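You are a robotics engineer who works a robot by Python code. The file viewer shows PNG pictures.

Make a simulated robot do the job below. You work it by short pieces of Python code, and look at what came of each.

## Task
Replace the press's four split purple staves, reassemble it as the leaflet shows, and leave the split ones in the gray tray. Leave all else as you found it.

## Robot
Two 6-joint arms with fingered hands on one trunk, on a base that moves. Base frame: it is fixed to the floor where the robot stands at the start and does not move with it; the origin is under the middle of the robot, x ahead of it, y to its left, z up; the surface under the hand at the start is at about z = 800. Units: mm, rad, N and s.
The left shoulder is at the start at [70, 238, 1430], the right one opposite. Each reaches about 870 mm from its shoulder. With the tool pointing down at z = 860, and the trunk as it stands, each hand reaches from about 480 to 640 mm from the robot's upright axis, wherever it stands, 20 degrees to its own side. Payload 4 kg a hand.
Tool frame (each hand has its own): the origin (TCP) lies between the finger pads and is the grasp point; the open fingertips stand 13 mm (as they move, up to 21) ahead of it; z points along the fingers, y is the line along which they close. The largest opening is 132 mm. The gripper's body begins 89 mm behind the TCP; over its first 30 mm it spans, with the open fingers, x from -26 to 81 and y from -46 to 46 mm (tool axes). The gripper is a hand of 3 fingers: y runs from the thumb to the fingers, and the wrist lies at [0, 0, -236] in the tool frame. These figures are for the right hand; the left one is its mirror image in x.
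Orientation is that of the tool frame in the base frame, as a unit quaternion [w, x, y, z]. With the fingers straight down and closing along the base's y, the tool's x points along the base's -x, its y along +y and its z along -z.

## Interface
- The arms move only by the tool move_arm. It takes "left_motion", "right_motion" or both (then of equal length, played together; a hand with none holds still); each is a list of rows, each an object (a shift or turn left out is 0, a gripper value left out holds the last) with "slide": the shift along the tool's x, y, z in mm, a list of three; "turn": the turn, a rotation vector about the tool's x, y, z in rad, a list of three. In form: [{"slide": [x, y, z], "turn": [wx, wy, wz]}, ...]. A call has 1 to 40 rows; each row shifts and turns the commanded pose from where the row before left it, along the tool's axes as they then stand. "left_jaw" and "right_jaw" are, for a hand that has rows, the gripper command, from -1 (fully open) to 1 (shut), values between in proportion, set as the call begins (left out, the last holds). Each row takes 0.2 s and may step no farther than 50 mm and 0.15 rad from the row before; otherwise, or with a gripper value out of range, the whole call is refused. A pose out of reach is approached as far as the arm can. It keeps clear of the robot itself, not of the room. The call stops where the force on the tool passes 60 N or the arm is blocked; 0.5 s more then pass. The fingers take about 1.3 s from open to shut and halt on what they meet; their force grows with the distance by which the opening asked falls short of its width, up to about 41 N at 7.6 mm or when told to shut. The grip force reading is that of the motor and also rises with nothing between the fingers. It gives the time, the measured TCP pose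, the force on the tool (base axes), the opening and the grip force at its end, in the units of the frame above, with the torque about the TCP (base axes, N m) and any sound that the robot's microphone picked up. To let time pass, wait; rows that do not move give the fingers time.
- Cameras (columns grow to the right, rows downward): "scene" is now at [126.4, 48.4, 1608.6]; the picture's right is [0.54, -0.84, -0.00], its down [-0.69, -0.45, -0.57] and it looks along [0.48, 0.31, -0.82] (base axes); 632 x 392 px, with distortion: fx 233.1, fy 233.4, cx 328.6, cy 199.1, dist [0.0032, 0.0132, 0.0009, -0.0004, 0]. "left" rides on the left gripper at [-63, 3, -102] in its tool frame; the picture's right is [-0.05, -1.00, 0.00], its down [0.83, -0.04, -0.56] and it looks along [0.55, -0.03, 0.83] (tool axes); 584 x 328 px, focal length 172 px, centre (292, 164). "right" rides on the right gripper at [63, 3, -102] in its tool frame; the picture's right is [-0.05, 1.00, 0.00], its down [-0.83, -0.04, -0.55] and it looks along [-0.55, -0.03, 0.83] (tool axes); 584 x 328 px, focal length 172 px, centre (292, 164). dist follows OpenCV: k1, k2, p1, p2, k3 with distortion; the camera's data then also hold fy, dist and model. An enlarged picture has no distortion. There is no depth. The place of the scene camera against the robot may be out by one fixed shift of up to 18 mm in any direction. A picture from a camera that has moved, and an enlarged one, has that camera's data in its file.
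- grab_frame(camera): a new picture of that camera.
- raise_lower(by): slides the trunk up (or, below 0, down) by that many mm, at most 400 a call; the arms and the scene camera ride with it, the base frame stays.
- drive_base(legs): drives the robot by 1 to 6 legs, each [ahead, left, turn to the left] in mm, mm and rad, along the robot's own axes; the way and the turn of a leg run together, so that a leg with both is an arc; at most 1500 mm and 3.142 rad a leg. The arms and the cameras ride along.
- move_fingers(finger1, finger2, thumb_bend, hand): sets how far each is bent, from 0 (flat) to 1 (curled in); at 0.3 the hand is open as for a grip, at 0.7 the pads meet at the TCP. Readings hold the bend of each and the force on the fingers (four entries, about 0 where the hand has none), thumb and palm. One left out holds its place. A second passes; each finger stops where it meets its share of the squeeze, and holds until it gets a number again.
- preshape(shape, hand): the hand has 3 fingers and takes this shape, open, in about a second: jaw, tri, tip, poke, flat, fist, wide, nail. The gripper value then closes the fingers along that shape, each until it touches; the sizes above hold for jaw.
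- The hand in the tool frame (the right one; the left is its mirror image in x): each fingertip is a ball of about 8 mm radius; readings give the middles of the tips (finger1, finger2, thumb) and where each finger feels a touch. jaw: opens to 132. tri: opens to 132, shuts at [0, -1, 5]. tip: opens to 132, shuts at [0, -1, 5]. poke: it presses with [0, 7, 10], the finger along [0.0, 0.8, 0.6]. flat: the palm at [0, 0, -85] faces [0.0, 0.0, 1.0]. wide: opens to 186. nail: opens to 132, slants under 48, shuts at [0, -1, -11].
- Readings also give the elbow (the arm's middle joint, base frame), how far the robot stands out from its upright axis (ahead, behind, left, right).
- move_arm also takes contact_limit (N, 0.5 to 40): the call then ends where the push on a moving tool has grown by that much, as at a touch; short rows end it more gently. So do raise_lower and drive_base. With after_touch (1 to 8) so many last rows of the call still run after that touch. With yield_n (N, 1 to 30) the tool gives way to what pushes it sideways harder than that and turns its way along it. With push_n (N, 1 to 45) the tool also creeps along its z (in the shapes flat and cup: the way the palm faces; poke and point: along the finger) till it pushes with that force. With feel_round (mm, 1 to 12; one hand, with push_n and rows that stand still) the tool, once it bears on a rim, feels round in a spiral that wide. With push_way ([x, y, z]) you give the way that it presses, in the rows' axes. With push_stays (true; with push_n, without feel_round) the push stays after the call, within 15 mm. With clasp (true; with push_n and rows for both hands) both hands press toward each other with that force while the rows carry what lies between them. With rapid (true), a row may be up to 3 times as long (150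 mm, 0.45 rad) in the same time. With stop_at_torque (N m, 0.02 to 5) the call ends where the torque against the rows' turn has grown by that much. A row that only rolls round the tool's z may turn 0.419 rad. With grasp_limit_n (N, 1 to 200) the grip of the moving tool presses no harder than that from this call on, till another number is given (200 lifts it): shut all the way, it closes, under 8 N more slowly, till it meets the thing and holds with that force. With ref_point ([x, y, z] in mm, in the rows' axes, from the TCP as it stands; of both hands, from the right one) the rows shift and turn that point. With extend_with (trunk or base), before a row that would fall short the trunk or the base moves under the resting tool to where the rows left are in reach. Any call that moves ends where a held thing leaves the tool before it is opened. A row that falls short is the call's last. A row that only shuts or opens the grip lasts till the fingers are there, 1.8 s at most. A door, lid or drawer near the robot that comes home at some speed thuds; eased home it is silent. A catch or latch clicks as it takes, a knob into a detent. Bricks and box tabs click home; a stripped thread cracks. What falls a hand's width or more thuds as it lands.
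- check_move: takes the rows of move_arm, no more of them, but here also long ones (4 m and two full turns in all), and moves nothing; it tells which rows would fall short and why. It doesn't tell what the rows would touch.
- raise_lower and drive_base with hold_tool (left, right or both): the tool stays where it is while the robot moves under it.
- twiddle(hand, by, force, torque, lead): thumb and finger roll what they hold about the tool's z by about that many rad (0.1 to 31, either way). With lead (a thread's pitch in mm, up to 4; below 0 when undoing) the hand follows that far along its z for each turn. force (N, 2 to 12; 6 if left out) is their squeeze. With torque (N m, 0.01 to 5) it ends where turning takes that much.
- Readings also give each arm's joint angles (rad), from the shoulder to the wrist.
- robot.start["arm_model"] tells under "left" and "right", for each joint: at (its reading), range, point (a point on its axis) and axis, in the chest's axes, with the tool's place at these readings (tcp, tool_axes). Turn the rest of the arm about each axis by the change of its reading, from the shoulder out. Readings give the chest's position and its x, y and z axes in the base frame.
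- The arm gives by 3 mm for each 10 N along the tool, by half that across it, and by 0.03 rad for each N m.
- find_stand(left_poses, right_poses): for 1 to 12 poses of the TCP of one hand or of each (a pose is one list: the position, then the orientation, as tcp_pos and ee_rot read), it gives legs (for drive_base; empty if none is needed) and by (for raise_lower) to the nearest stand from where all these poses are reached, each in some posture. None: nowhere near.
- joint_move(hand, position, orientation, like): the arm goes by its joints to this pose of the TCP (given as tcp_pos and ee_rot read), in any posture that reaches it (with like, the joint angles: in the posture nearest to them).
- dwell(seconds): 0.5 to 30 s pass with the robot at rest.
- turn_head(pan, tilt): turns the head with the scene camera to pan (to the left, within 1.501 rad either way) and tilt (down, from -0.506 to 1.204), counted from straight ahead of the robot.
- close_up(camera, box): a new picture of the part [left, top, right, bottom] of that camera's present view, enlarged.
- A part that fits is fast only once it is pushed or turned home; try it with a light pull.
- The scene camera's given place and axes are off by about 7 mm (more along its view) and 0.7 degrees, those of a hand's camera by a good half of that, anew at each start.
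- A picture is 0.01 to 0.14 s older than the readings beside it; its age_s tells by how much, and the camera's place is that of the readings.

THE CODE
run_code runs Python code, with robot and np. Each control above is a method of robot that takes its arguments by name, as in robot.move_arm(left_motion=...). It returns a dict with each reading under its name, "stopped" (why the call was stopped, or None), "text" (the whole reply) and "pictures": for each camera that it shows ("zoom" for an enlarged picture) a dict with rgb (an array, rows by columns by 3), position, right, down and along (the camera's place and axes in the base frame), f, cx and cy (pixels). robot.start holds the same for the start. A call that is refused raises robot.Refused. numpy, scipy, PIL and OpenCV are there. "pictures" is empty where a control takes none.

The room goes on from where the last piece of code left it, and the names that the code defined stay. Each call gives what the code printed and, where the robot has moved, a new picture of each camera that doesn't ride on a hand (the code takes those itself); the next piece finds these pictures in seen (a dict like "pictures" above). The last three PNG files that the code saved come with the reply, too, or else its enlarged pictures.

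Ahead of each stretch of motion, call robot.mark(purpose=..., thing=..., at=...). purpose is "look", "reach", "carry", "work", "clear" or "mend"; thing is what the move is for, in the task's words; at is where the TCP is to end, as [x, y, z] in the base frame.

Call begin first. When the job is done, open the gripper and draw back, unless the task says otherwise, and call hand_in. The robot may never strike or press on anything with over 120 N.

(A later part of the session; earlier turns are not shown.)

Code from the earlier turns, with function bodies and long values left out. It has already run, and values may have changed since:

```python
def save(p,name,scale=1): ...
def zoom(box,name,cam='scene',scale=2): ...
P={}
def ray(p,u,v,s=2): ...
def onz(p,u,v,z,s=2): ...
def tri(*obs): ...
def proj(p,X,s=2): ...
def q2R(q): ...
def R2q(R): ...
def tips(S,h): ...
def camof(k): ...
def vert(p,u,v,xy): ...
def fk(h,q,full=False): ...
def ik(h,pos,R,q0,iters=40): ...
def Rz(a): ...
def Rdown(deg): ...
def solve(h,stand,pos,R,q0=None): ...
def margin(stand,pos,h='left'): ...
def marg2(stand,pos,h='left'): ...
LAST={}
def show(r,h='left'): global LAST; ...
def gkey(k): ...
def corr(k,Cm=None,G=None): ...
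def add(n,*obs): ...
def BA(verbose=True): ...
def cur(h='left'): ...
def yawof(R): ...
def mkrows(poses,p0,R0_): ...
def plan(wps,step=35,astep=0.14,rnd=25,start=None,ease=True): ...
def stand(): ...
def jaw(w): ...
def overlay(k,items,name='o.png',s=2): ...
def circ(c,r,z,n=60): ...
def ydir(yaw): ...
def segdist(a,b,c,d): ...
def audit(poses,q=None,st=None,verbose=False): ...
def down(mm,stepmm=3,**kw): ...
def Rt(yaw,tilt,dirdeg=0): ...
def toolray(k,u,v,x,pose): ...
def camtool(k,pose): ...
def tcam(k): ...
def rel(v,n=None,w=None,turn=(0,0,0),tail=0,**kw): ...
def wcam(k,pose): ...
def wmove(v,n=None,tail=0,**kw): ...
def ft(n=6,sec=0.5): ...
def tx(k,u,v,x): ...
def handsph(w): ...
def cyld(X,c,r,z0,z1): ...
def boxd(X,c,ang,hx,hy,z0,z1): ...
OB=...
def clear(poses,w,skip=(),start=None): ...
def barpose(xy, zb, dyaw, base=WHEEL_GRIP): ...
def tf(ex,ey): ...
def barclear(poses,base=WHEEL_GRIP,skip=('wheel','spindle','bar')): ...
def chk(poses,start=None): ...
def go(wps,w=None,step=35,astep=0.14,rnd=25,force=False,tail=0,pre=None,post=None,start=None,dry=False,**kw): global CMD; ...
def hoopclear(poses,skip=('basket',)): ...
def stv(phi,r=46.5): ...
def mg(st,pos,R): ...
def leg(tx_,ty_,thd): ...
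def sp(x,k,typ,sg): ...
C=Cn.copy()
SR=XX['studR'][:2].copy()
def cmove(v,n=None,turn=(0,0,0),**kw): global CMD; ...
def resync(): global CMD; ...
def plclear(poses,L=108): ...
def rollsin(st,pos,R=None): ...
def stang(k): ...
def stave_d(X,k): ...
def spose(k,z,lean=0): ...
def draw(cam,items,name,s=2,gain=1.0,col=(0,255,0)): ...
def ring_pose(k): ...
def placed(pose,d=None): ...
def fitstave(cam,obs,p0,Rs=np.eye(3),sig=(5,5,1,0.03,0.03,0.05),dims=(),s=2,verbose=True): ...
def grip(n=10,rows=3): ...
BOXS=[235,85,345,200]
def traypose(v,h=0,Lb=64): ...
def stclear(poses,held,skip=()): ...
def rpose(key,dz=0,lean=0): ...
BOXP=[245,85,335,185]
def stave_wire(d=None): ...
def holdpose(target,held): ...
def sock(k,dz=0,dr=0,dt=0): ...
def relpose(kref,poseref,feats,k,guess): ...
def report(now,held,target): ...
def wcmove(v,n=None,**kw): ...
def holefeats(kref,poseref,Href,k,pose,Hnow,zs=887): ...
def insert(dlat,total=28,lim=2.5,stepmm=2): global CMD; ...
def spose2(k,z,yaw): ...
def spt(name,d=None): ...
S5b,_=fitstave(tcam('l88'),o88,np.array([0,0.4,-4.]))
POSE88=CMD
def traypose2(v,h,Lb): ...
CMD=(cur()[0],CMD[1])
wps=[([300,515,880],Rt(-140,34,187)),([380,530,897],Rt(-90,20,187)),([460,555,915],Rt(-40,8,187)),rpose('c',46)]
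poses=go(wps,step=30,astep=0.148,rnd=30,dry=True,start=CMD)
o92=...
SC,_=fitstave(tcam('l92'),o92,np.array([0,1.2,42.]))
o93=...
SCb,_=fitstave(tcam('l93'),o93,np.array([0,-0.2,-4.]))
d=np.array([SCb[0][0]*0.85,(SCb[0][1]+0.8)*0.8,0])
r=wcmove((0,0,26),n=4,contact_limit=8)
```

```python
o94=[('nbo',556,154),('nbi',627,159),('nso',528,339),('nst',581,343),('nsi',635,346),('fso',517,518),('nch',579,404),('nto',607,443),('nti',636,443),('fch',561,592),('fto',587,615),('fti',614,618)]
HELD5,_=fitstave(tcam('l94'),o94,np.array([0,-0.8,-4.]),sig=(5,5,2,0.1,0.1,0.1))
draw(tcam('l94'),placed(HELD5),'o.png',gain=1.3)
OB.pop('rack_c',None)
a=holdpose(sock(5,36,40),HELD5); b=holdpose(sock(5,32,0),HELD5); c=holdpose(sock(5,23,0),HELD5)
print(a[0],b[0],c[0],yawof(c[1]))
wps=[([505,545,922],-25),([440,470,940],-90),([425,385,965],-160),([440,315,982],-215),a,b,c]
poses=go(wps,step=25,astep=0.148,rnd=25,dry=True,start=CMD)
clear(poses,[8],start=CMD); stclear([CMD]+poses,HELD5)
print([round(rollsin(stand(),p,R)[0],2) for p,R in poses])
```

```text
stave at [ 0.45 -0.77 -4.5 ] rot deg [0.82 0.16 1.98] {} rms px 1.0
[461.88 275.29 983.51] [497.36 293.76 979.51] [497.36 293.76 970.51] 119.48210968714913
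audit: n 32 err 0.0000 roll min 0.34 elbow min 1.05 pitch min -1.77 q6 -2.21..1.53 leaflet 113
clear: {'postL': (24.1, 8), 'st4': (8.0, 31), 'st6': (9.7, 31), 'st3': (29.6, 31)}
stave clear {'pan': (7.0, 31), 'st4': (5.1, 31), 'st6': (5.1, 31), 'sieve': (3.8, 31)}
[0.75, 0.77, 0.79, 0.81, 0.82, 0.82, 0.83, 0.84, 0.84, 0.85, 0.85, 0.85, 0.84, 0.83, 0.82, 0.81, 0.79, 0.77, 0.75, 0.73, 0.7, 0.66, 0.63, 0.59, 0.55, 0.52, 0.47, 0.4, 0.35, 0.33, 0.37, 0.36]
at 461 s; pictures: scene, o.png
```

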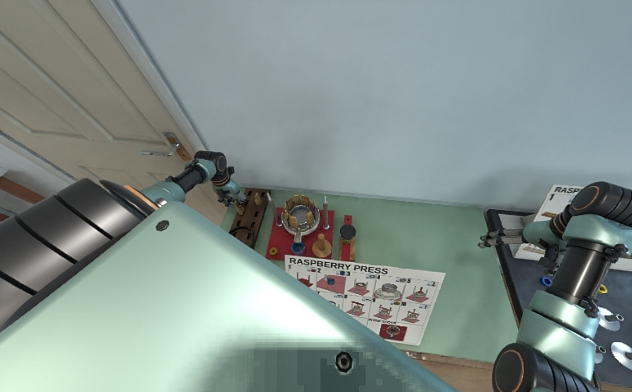

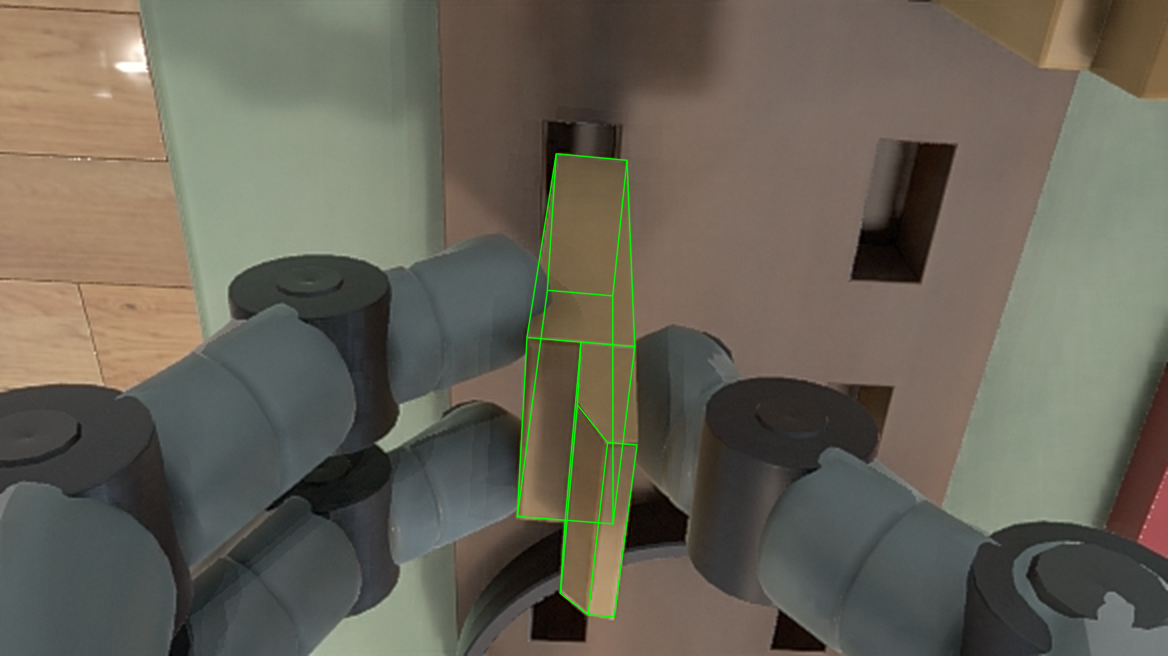

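```python
robot.mark(purpose='carry',thing='spare stave',at=[float(x) for x in holdpose(sock(5),HELD5)[0]])
r=go(wps,step=25,astep=0.148,rnd=25,start=CMD)
P['l95']=zoom(BOXS,'l95.png','left')
P['s95']=zoom([290,205,316,231],'s95.png')
```

```text
audit: n 32 err 0.0000 roll min 0.34 elbow min 1.05 pitch min -1.77 q6 -2.21..1.53 leaflet 113
t 467.5 stop None | tcp [497.4, 291.4, 973.3] yaw 119.5 z [-0.009, -0.008, -1.0] F [-0.5, -0.1, 0.6] T [-0.04, 0.01, 0.0] w 7.5 ff 11.9 q [-0.091, 0.374, 0.0, 1.82, 0.387, -1.719, -2.201] chest [23.8, 101.0, 1491.1]
    ["left joints allow a turn about the tool's z of: [0.698, -5.061]"]
at 467 s; pictures: scene, l95.png, s95.png
```

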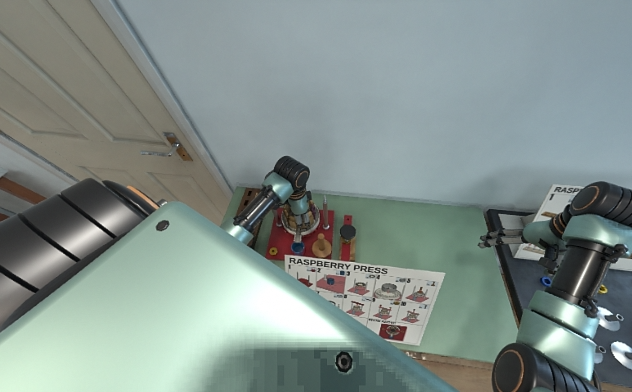

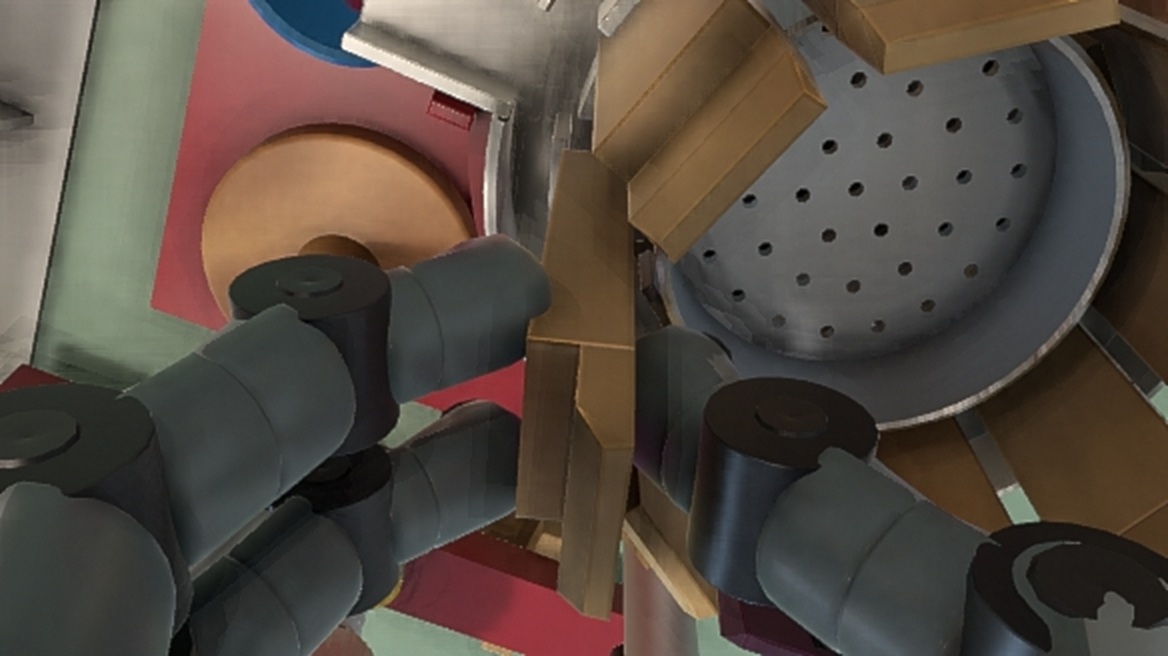

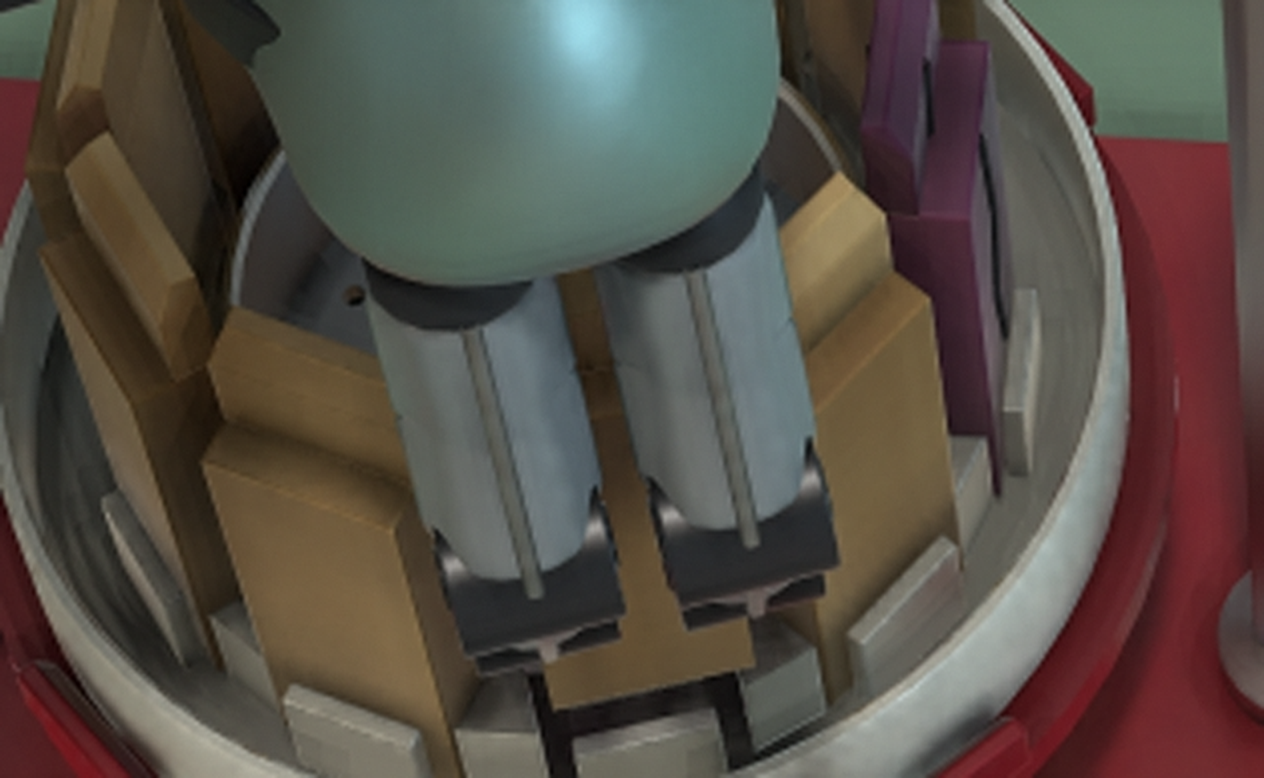

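```python
H88=np.array([(892,174),(970,154),(1040,141),(1046,201),(984,211),(922,220),(862,229),(801,239),(1029,261),(964,269),(892,272),(833,281),(761,298),(995,313),(920,314),(863,336),(805,330),(948,353)],float)
H95=np.array([(858,79),(915,87),(990,67),(1014,115),(953,124),(884,140),(829,146),(1018,170),(963,176),(909,182),(855,188),(802,194),(749,201),(1002,224),(945,229),(881,229),(829,235),(765,248),(709,254),(971,270),(905,268),(853,286),(803,279),(738,294),(927,306),(878,325),(826,331),(778,320)],float)
P88=(np.array([POSE88[0][0],POSE88[0][1],952+S5b[0][2]]),POSE88[1])
T5=(P88[0]+P88[1]@S5b[0],ring_pose(5)[1]); print(T5[0],ring_pose(5)[0])
f=holefeats('l88',P88,H88,'l95',CMD,H95,887)+[(544,233,952,593,151),(828,180,970,827,105),(647,378,970,675,263),(903,139,970,884,73)]*2
now=relpose('l88',P88,f,'l95',CMD)
o95=[('nbo',563,151),('nso',528,339),('nst',580,343),('nsi',634,346),('fso',516,517),('nch',578,407),('nto',605,447),('nti',634,447),('fch',558,591),('fto',584,615),('fti',611,618)]
F95,_=fitstave(tcam('l95'),o95,np.array([0,-0.8,-4.]),sig=(5,5,2,0.1,0.1,0.1))
e=report(now,F95,T5)
e2=report(now,F95,(T5[0],P88[1]@S5b[1]))
```

```text
[499.41 293.03 952.  ] [498.31 293.77 952.  ]
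matched 18 shift [ 1.62 -3.78]
relpose [-0.01 -3.15  3.95] [-0.25 -0.01  0.27] rms 0.6
stave at [ 0.69 -0.74 -4.17] rot deg [ 1.6  -0.41  2.33] {} rms px 1.1
foot - socket (tangential, radial, down): [  1.45   1.33 -26.62] rot deg [ 0.67 -0.35  0.09]
foot - socket (tangential, radial, down): [  1.58   1.63 -26.64] rot deg [ 0.27 -0.14  0.4 ]
at 467 s; pictures: none, as the robot has not moved
```

```python
Rk=ring_pose(5)[1]; z0=cur()[0][2]
robot.mark(purpose='work',thing='spare stave',at=[float(x) for x in CMD[0]-[0,0,25]])
r=insert(Rk@np.array([-1.4,-1.3,0]),total=32)
print('went down',z0-cur()[0][2])
P['l96']=zoom(BOXS,'l96.png','left')
P['s96']=zoom([290,205,316,231],'s96.png')
```

```text
t 471.0 stop stopped in row 15 (left hand): the force on the tool changed by as much as was asked; the commanded pose now lies on the row's line, as far along as the tool got | tcp [496.8, 294.2, 946.6] yaw 119.6 z [-0.009, -0.008, -1.0] F [-0.7, 0.1, 0.7] T [0.0, -0.01, 0.01] w 7.6 ff 11.7 q [-0.094, 0.353, 0.0, 1.744, 0.363, -1.646, -2.232] chest [24.0, 101.1, 1491.1]
    ["left joints allow a turn about the tool's z of: [0.698, -5.236]", "stopped in row 15 (left hand): the force on the tool changed by as much as was asked; the commanded pose now lies on the row's line, as far along as the tool got"]
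went down 26.699999999999932
at 471 s; pictures: scene, l96.png, s96.png
```

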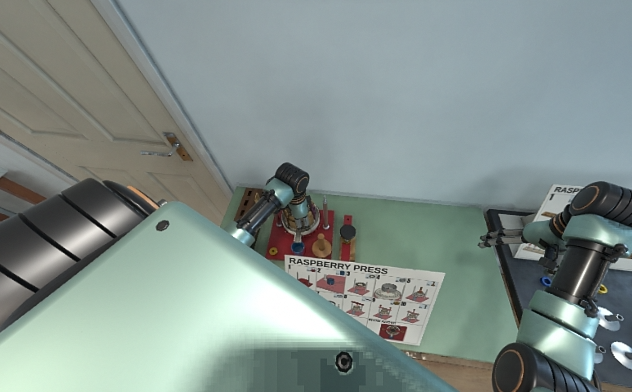

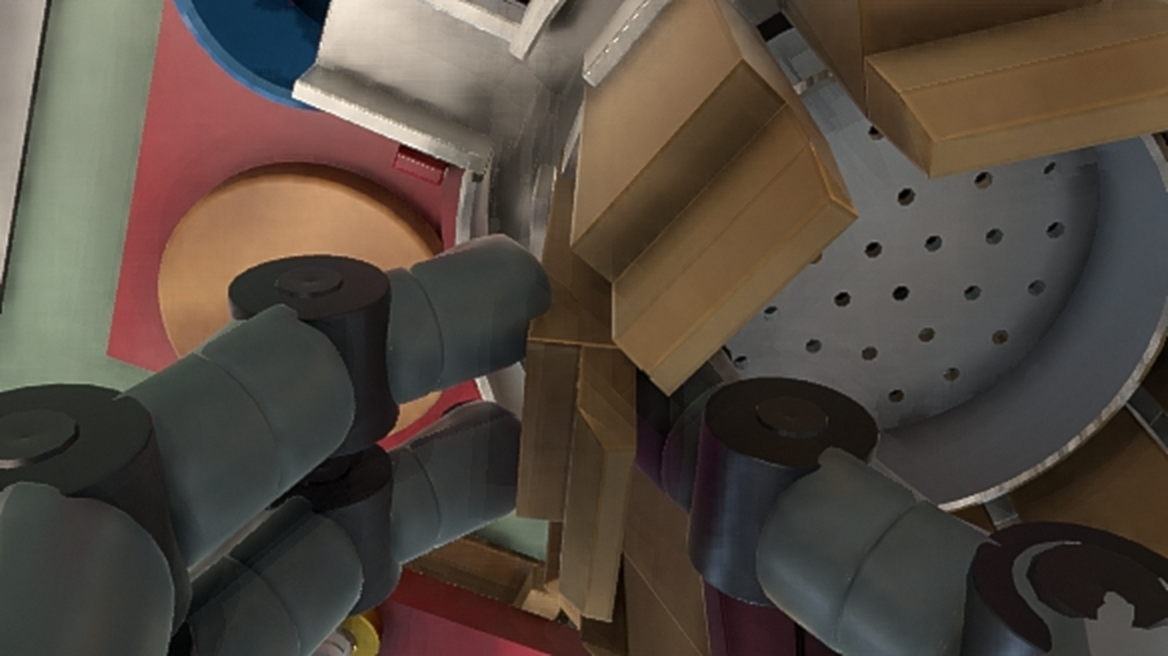

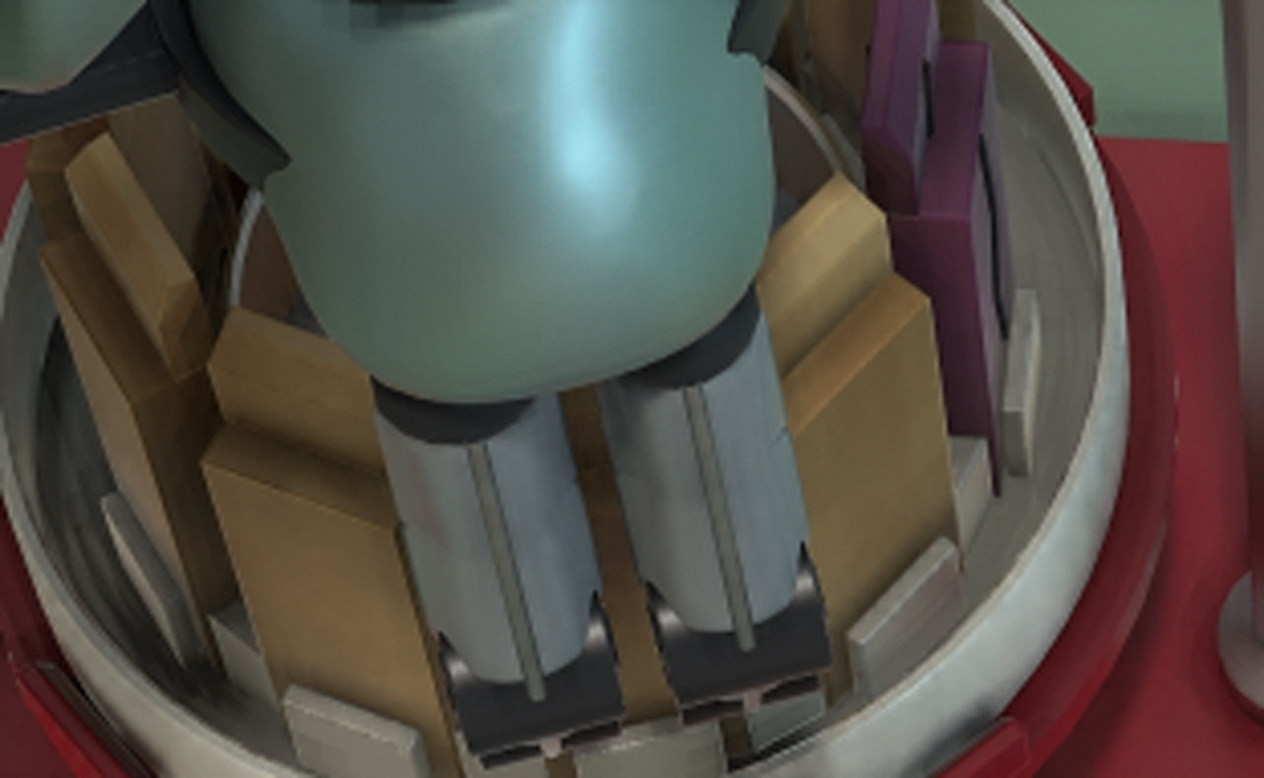

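```python
OB['st5']=(lambda k: (lambda X: stave_d(X,k)))(5)
PH7=stang(7); U7=np.array([np.cos(np.radians(PH7)),np.sin(np.radians(PH7)),0])
def tpose7(zt,al,dr=0):
    R=Rt(PH7-90,al,PH7); tip=np.array([*C,zt])+(47.8+dr)*U7
    return tip-R@[0,-0.6,5],R
def knuck(pose,w):
    ws=[0,20,41]; m=(np.interp(w,ws,[39.5,46,51.5]),np.interp(w,ws,[-40.5,-43,-45.5]))
    a=np.linspace(0,2*np.pi,72); X=np.array([[x,m[0]+11.5*np.cos(t),m[1]+11.5*np.sin(t)] for x in (-9,-6,-3,3,6,9) for t in a])
    return round(float(OB['postR'](pose[0]+X@pose[1].T).min()),1)
def sph(pose,w,keys):
    H=handsph(w); X=pose[0]+H[:,:3]@pose[1].T
    return {k:round(float((OB[k](X)-H[:,3]).min()),1) for k in keys}
for al in (8,10,12,14,16):
    for w in (2,14,20):
        ps=tpose7(963.5,al); print(al,w,'cyl',knuck(ps,w),sph(ps,w,['postR','st6','st7','st8']))
audit([tpose7(z,13) for z in (990,963)],q=np.array([-0.09,0.35,0,1.74,0.36,-1.6,-1.2]))
```

```text
8 2 cyl -0.7 {'postR': 0.7, 'st6': 4.6, 'st7': -2.7, 'st8': 4.6}
8 14 cyl -1.0 {'postR': -1.5, 'st6': 9.6, 'st7': 3.3, 'st8': 9.6}
8 20 cyl -1.1 {'postR': -2.2, 'st6': 12.3, 'st7': 6.2, 'st8': 12.3}
10 2 cyl 0.5 {'postR': 2.2, 'st6': 4.6, 'st7': -2.7, 'st8': 4.6}
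10 14 cyl -1.1 {'postR': 0.1, 'st6': 9.5, 'st7': 3.2, 'st8': 9.5}
10 20 cyl -1.1 {'postR': -0.9, 'st6': 12.2, 'st7': 6.1, 'st8': 12.2}
12 2 cyl 2.0 {'postR': 3.8, 'st6': 4.5, 'st7': -2.8, 'st8': 4.5}
12 14 cyl -0.6 {'postR': 1.8, 'st6': 9.4, 'st7': 3.1, 'st8': 9.4}
12 20 cyl -1.1 {'postR': 0.3, 'st6': 12.1, 'st7': 6.0, 'st8': 12.1}
14 2 cyl 3.6 {'postR': 5.4, 'st6': 4.4, 'st7': -2.8, 'st8': 4.4}
14 14 cyl 0.7 {'postR': 3.2, 'st6': 9.3, 'st7': 3.0, 'st8': 9.3}
14 20 cyl -0.5 {'postR': 1.7, 'st6': 12.0, 'st7': 5.9, 'st8': 12.0}
16 2 cyl 5.4 {'postR': 7.1, 'st6': 4.4, 'st7': -2.9, 'st8': 4.4}
16 14 cyl 2.4 {'postR': 4.6, 'st6': 9.2, 'st7': 2.8, 'st8': 9.2}
16 20 cyl 0.9 {'postR': 3.1, 'st6': 11.8, 'st7': 5.7, 'st8': 11.8}
audit: n 2 err 0.0000 roll min 0.44 elbow min 1.63 pitch min -1.59 q6 -1.04..-1.00 leaflet 167
at 471 s; pictures: none, as the robot has not moved
```

```python
p1,R1=CMD
wps=[(p1+[0,0,42],R1),([520,284,1000],Rt(-205,9,260)),tpose7(987,17)]
poses=go(wps,step=18,astep=0.14,rnd=15,dry=True,start=CMD)
clear(poses,[21],start=CMD); print([knuck(p,21) for p in poses])
for zt in (980,970,959.5): ps=tpose7(zt,17); print(zt,knuck(ps,14),sph(ps,14,['postR','st6','st7','st8']))
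robot.mark(purpose='clear',thing='new stave in the press',at=[float(x) for x in p1+[0,0,42]])
r=robot.move_arm(left_motion=[{}]*2,left_jaw=jaw(21)); show(r)
robot.mark(purpose='reach',thing='last split purple stave',at=[float(x) for x in wps[-1][0]])
r=go(wps,step=18,astep=0.14,rnd=15,start=CMD)
PRE7=CMD
P['l97']=zoom(BOXP,'l97.png','left')
P['l98']=zoom([150,20,430,260],'l98.png','left')
postw=[circ(SR,8,1006),circ(SR,4,1040),circ(SR,4,1006)]
draw(wcam('l98',CMD),sum([placed(ring_pose(k)) for k in range(10)],[])+postw,'o.png',gain=1.3)
```

```text
audit: n 13 err 0.0000 roll min 0.36 elbow min 1.69 pitch min -1.75 q6 -2.23..-1.01 leaflet 138
clear: {'st4': (9.9, 1), 'st6': (12.7, 2), 'sieve': (21.4, 0), 'st3': (27.6, 0), 'st5': (3.3, 1), 'st7': (10.4, 12), 'postR': (3.6, 11), 'st8': (16.0, 12)}
[90.7, 91.0, 89.6, 83.3, 74.3, 64.7, 55.0, 44.5, 33.0, 20.9, 9.2, 3.5, 3.1]
980 3.3 {'postR': 6.2, 'st6': 12.0, 'st7': 4.2, 'st8': 12.0}
970 3.3 {'postR': 6.2, 'st6': 9.7, 'st7': 2.8, 'st8': 9.7}
959.5 3.3 {'postR': 4.5, 'st6': 9.1, 'st7': 2.8, 'st8': 9.1}
t 472.3 stop None | tcp [496.6, 294.2, 946.3] yaw 119.6 z [-0.009, -0.008, -1.0] F [0.3, 0.3, -0.2] T [0.01, 0.04, 0.0] w 19.3 ff 0.0 q [-0.094, 0.351, 0.0, 1.744, 0.363, -1.644, -2.232] chest [24.0, 101.1, 1491.1]
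    ["left joints allow a turn about the tool's z of: [0.698, -5.236]"]
audit: n 13 err 0.0000 roll min 0.36 elbow min 1.69 pitch min -1.75 q6 -2.23..-1.01 leaflet 138
t 475.5 stop None | tcp [550.8, 271.3, 992.0] yaw -170.3 z [0.051, -0.29, -0.956] F [-0.5, -0.2, -0.1] T [-0.01, -0.01, 0.01] w 19.3 ff 0.0 q [-0.023, 0.534, 0.0, 1.705, 0.787, -1.497, -0.998] chest [24.1, 101.4, 1491.1]
    ["left joints allow a turn about the tool's z of: [1.92, -4.014]"]
at 476 s; pictures: scene, l97.png, l98.png, o.png
```

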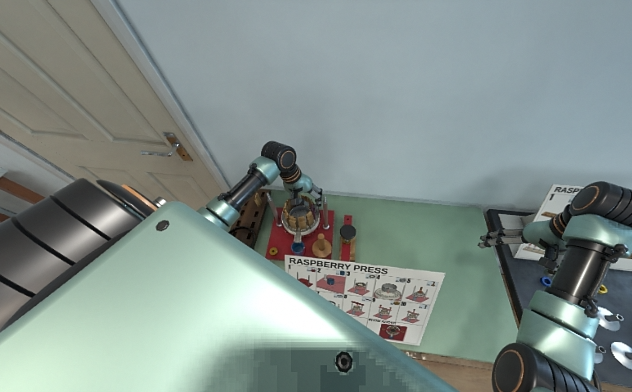

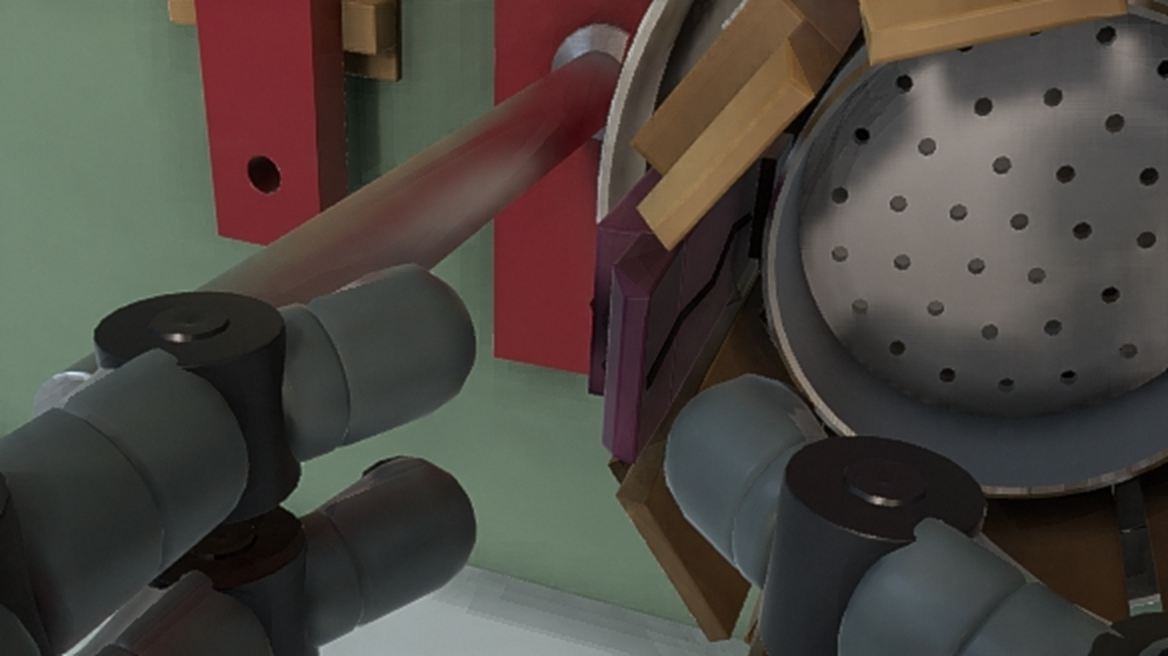

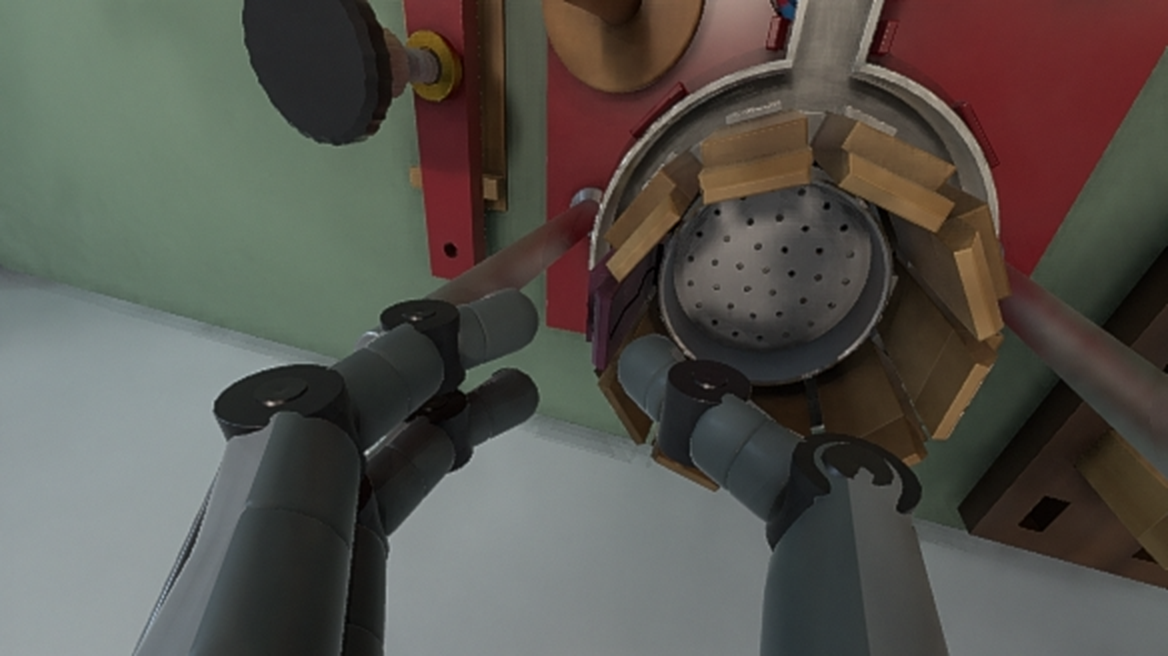

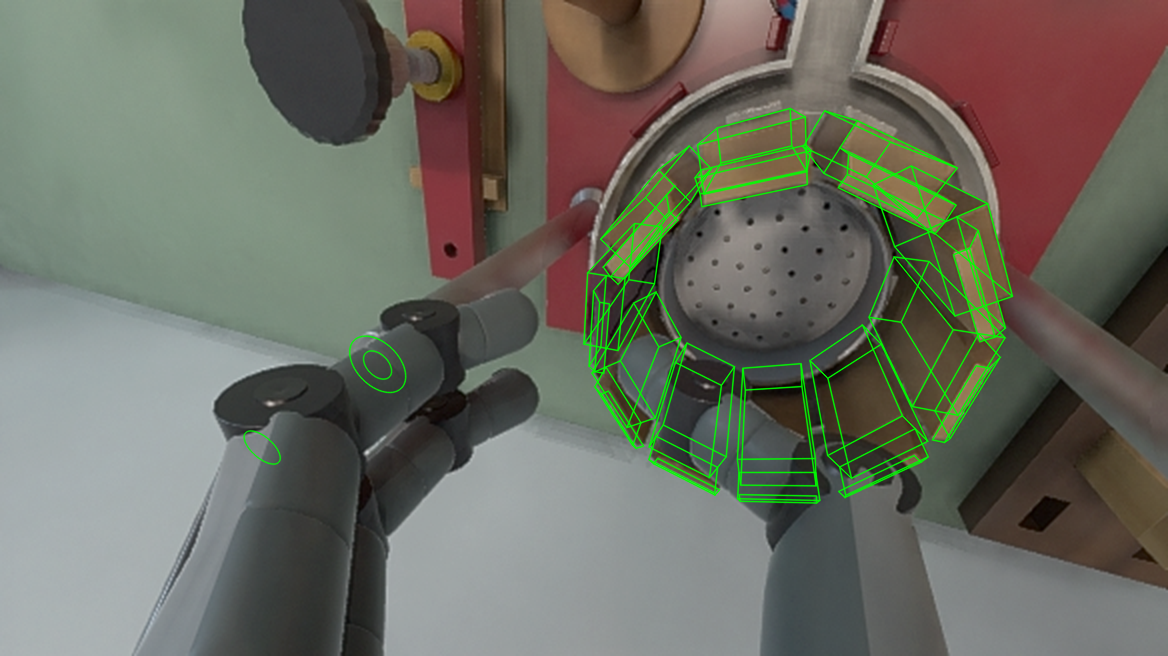

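```python
o97=[('nso',598,224),('fso',590,392),('nto',626,297),('nti',650,298),('fto',613,459),('fti',635,459),('nch',611,270),('fch',602,446)]
rp=ring_pose(7)
S7,_=fitstave(wcam('l97',CMD),o97,rp[0],rp[1],sig=(5,5,1.5,0.02,0.02,0.05))
print(rp[1].T@(S7[0]-rp[0]))
draw(wcam('l97',CMD),placed(S7),'o.png',gain=1.6)
P['s97']=zoom([303,180,335,212],'s97.png')
```

```text
stave at [552.1  267.05 949.24] rot deg [ 0.33 -0.83  0.12] {} rms px 1.3
[0.32 0.12 2.76]
at 476 s; pictures: o.png, s97.png
```

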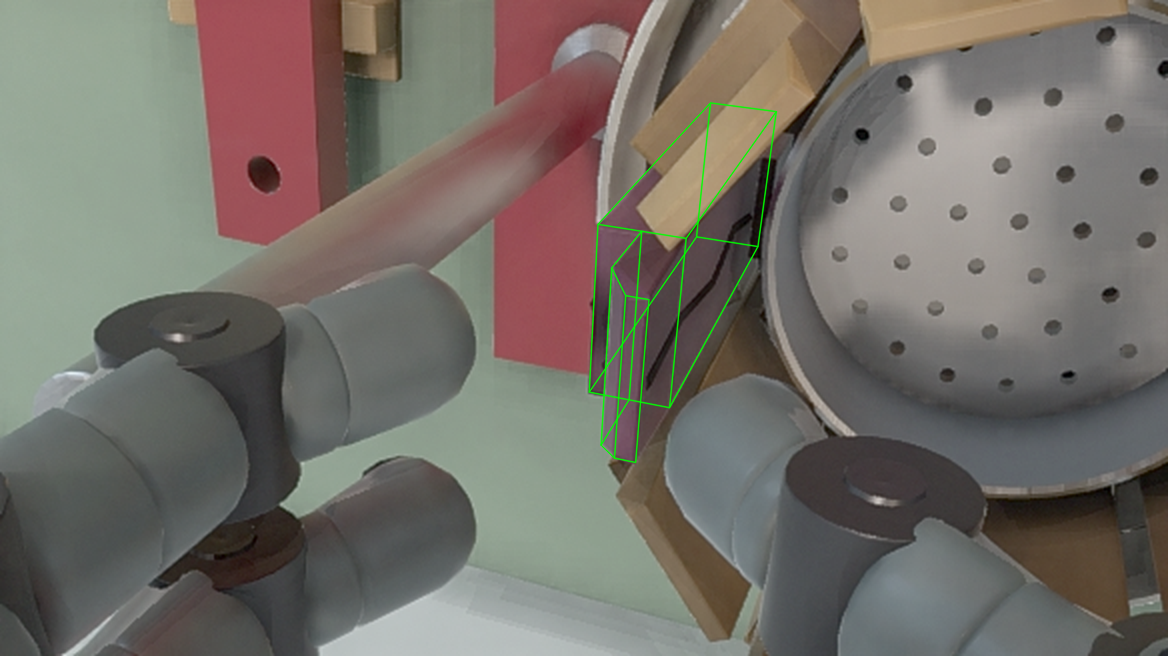

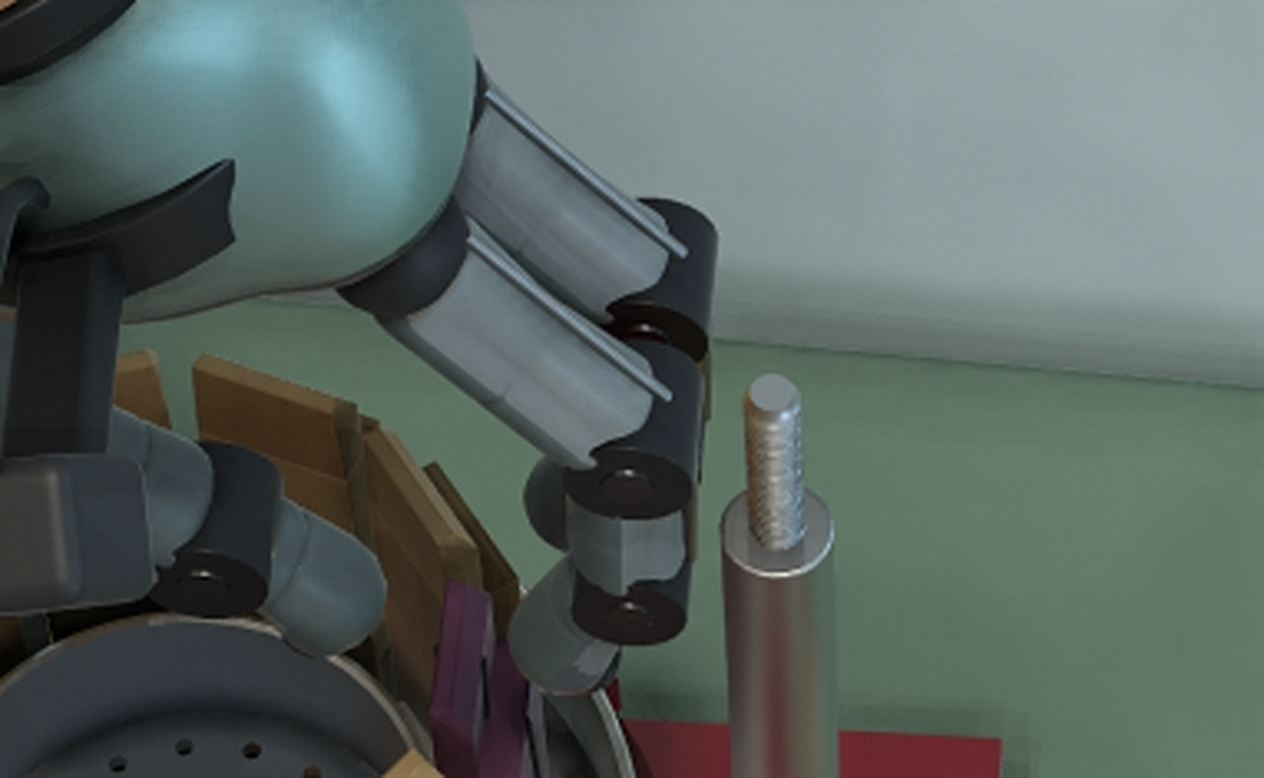

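```python
G7=tpose7(959.5,15.5,-0.3)
robot.mark(purpose='reach',thing='last split purple stave',at=[float(x) for x in G7[0]])
r=go([G7],w=15.5,step=4,start=CMD,contact_limit=3)
P['l99']=zoom(BOXS,'l99.png','left')
P['s99']=zoom([303,185,335,217],'s99.png')
draw(wcam('l99',CMD),placed(rp),'o.png',gain=1.6)
```

```text
audit: n 8 err 0.0000 roll min 0.47 elbow min 1.62 pitch min -1.50 q6 -1.06..-1.01 leaflet 172
t 477.6 stop None | tcp [550.8, 271.1, 962.5] yaw -170.4 z [0.046, -0.265, -0.963] F [-0.4, 0.5, 0.1] T [0.03, -0.01, -0.01] w 15.2 ff 0.1 q [-0.012, 0.469, 0.0, 1.63, 0.707, -1.471, -1.052] chest [24.2, 101.3, 1491.1]
    ["left joints allow a turn about the tool's z of: [1.92, -4.014]"]
at 478 s; pictures: scene, l99.png, s99.png, o.png
```

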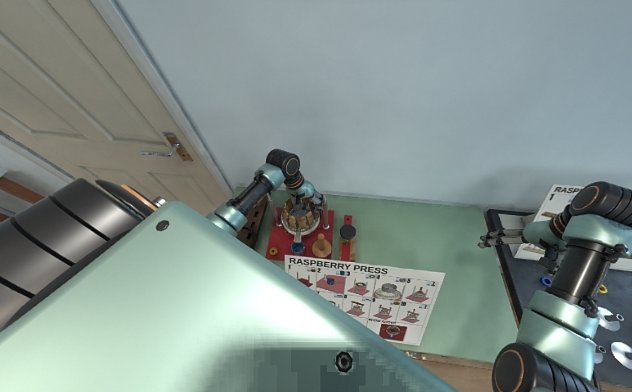

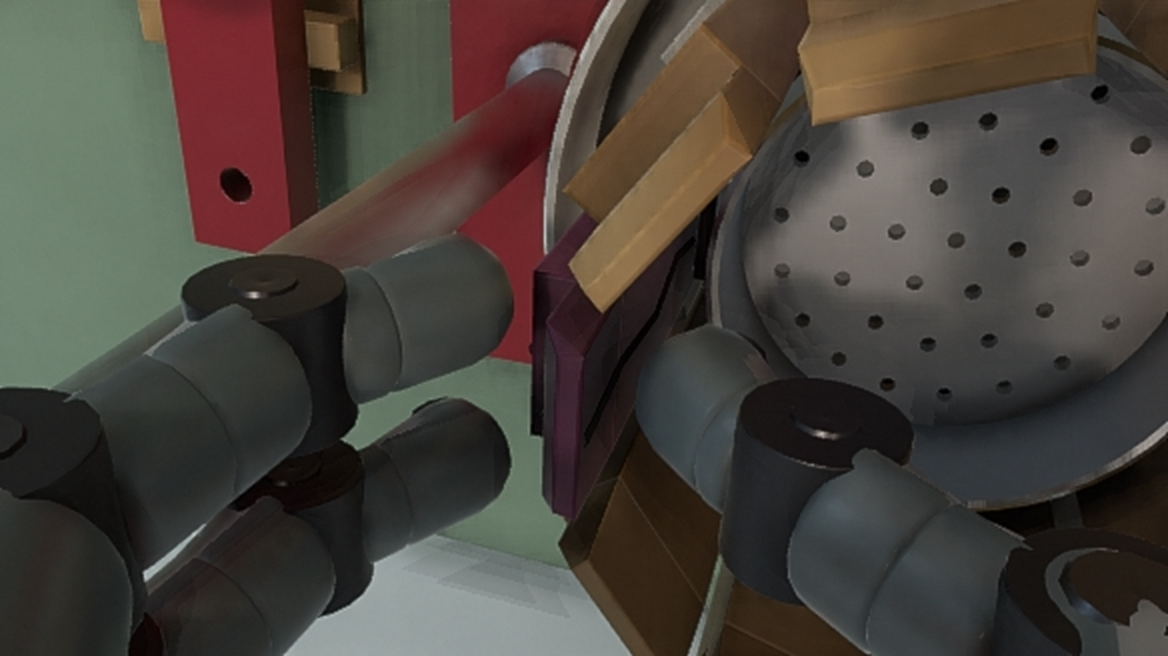

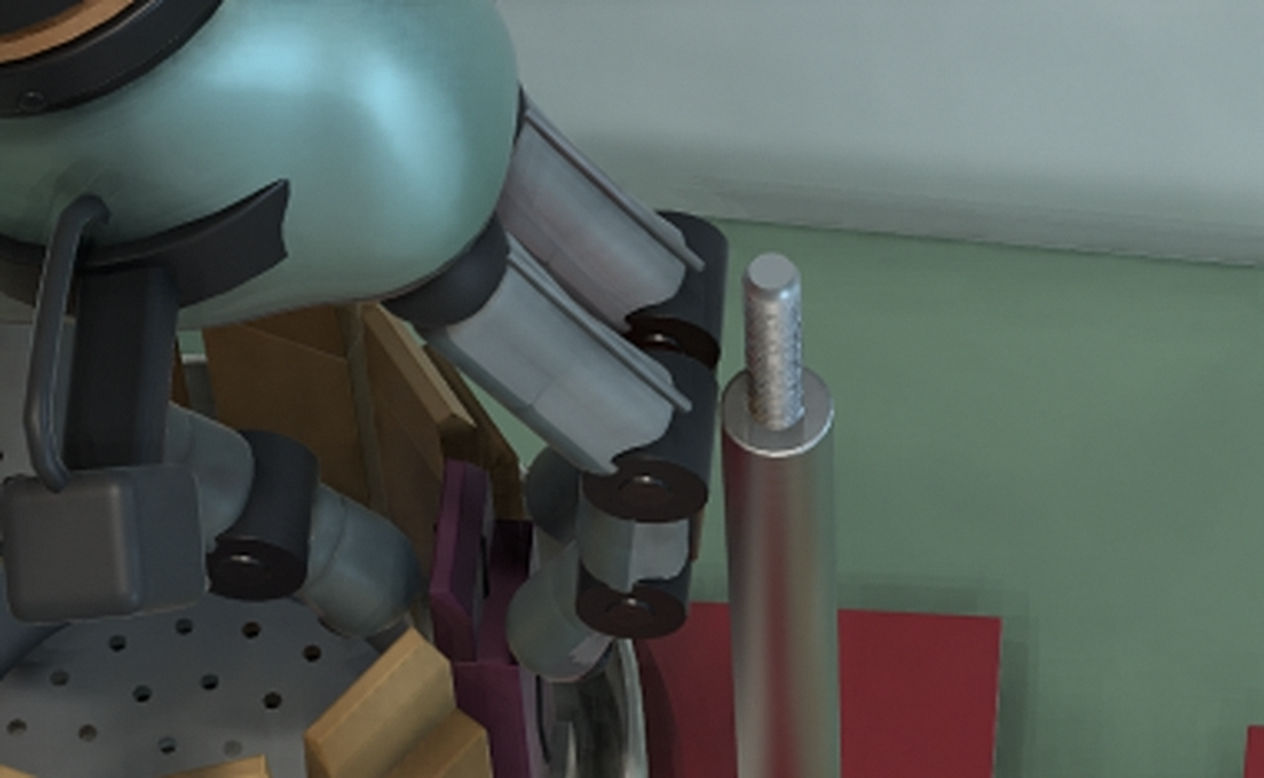

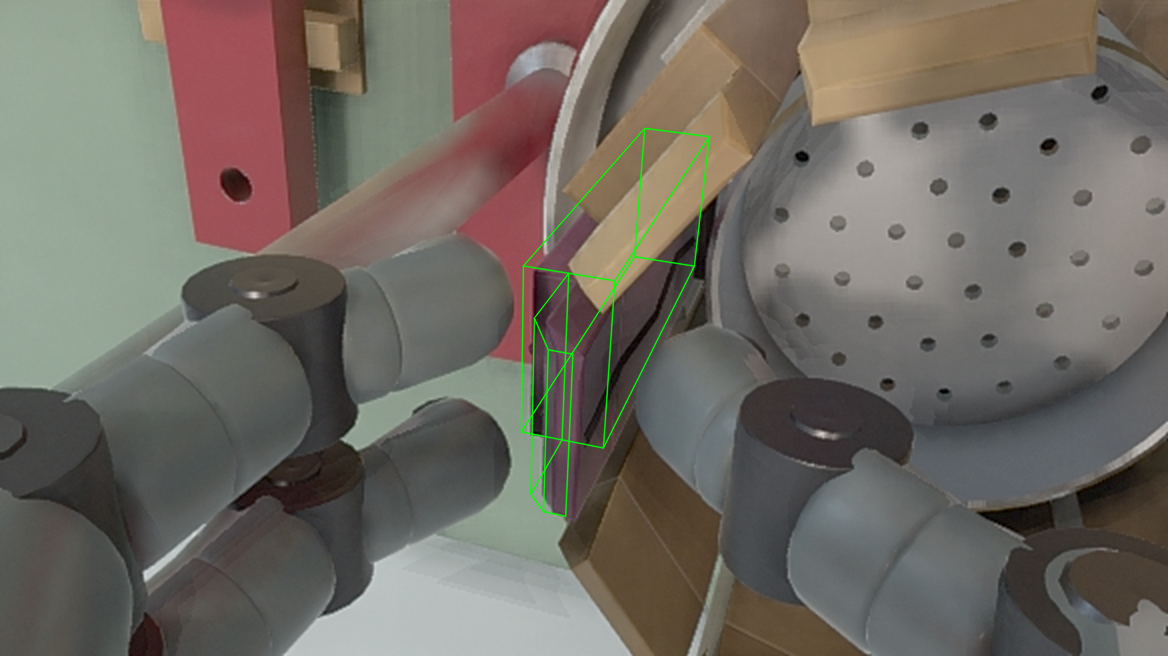

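```python
o99=[('nso',535,271),('fso',532,434),('nch',546,322),('fch',543,496),('nto',560,354),('nti',584,357),('fto',554,512),('fti',577,517)]
S7b,_=fitstave(wcam('l99',CMD),o99,rp[0],rp[1],sig=(5,5,3,0.02,0.02,0.05)); POSE99=CMD
print(rp[1].T@(S7b[0]-rp[0]))
for t in LAST['left_fingertips']+[[0,9,5],[0,-10,4.5]]:
    print(t, np.round(S7b[1].T@(CMD[0]+CMD[1]@np.array(t)-S7b[0]),1))
```

```text
stave at [552.81 268.28 950.18] rot deg [ 0.26  0.09 -0.29] {} rms px 0.4
[ 1.23 -0.96  1.82]
[-11.9, 15.7, 5.1] [-13.2  13.3 -13.7]
[12.2, 15.5, 4.5] [ 10.9  13.  -14.1]
[0.4, -17.0, 4.8] [ -0.7 -18.2  -5. ]
[0, 9, 5] [ -1.2   6.9 -11.9]
[0, -10, 4.5] [ -1.2 -11.6  -7.2]
at 478 s; pictures: none, as the robot has not moved
```

```python
Rk=rp[1]
r=wcmove(Rk@np.array([1.0,-1.3,1.3]),n=1,tail=3,left_jaw=1,grasp_limit_n=8); print(r['left_fingertips'],r['left_touch'],r['left_finger forces'],r.get('left_mean force'))
P['l100']=zoom(BOXS,'l100.png','left')
P['s100']=zoom([303,185,335,217],'s100.png')
```

```text
t 478.9 stop None | tcp [552.2, 272.3, 960.5] yaw -170.4 z [0.046, -0.265, -0.963] F [0.3, 1.3, 0.3] T [-0.02, -0.02, 0.0] w 1.0 ff 8.3 q [-0.009, 0.471, 0.0, 1.621, 0.709, -1.466, -1.058] chest [23.8, 101.3, 1492.2]
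    ["left joints allow a turn about the tool's z of: [1.92, -4.014]"]
[[-11.8, 10.1, 5.5], [12.3, 8.8, 5.9], [0.6, -9.5, 4.2]] [[-11.9, 4.3, 4.6], [11.7, 3.5, 7.0], [0.6, -2.7, 6.2]] [3.1, 4.7, 0.1, 0.1, 7.3, 0.0] [-0.21, -0.02, 0.56]
at 479 s; pictures: scene, l100.png, s100.png
```

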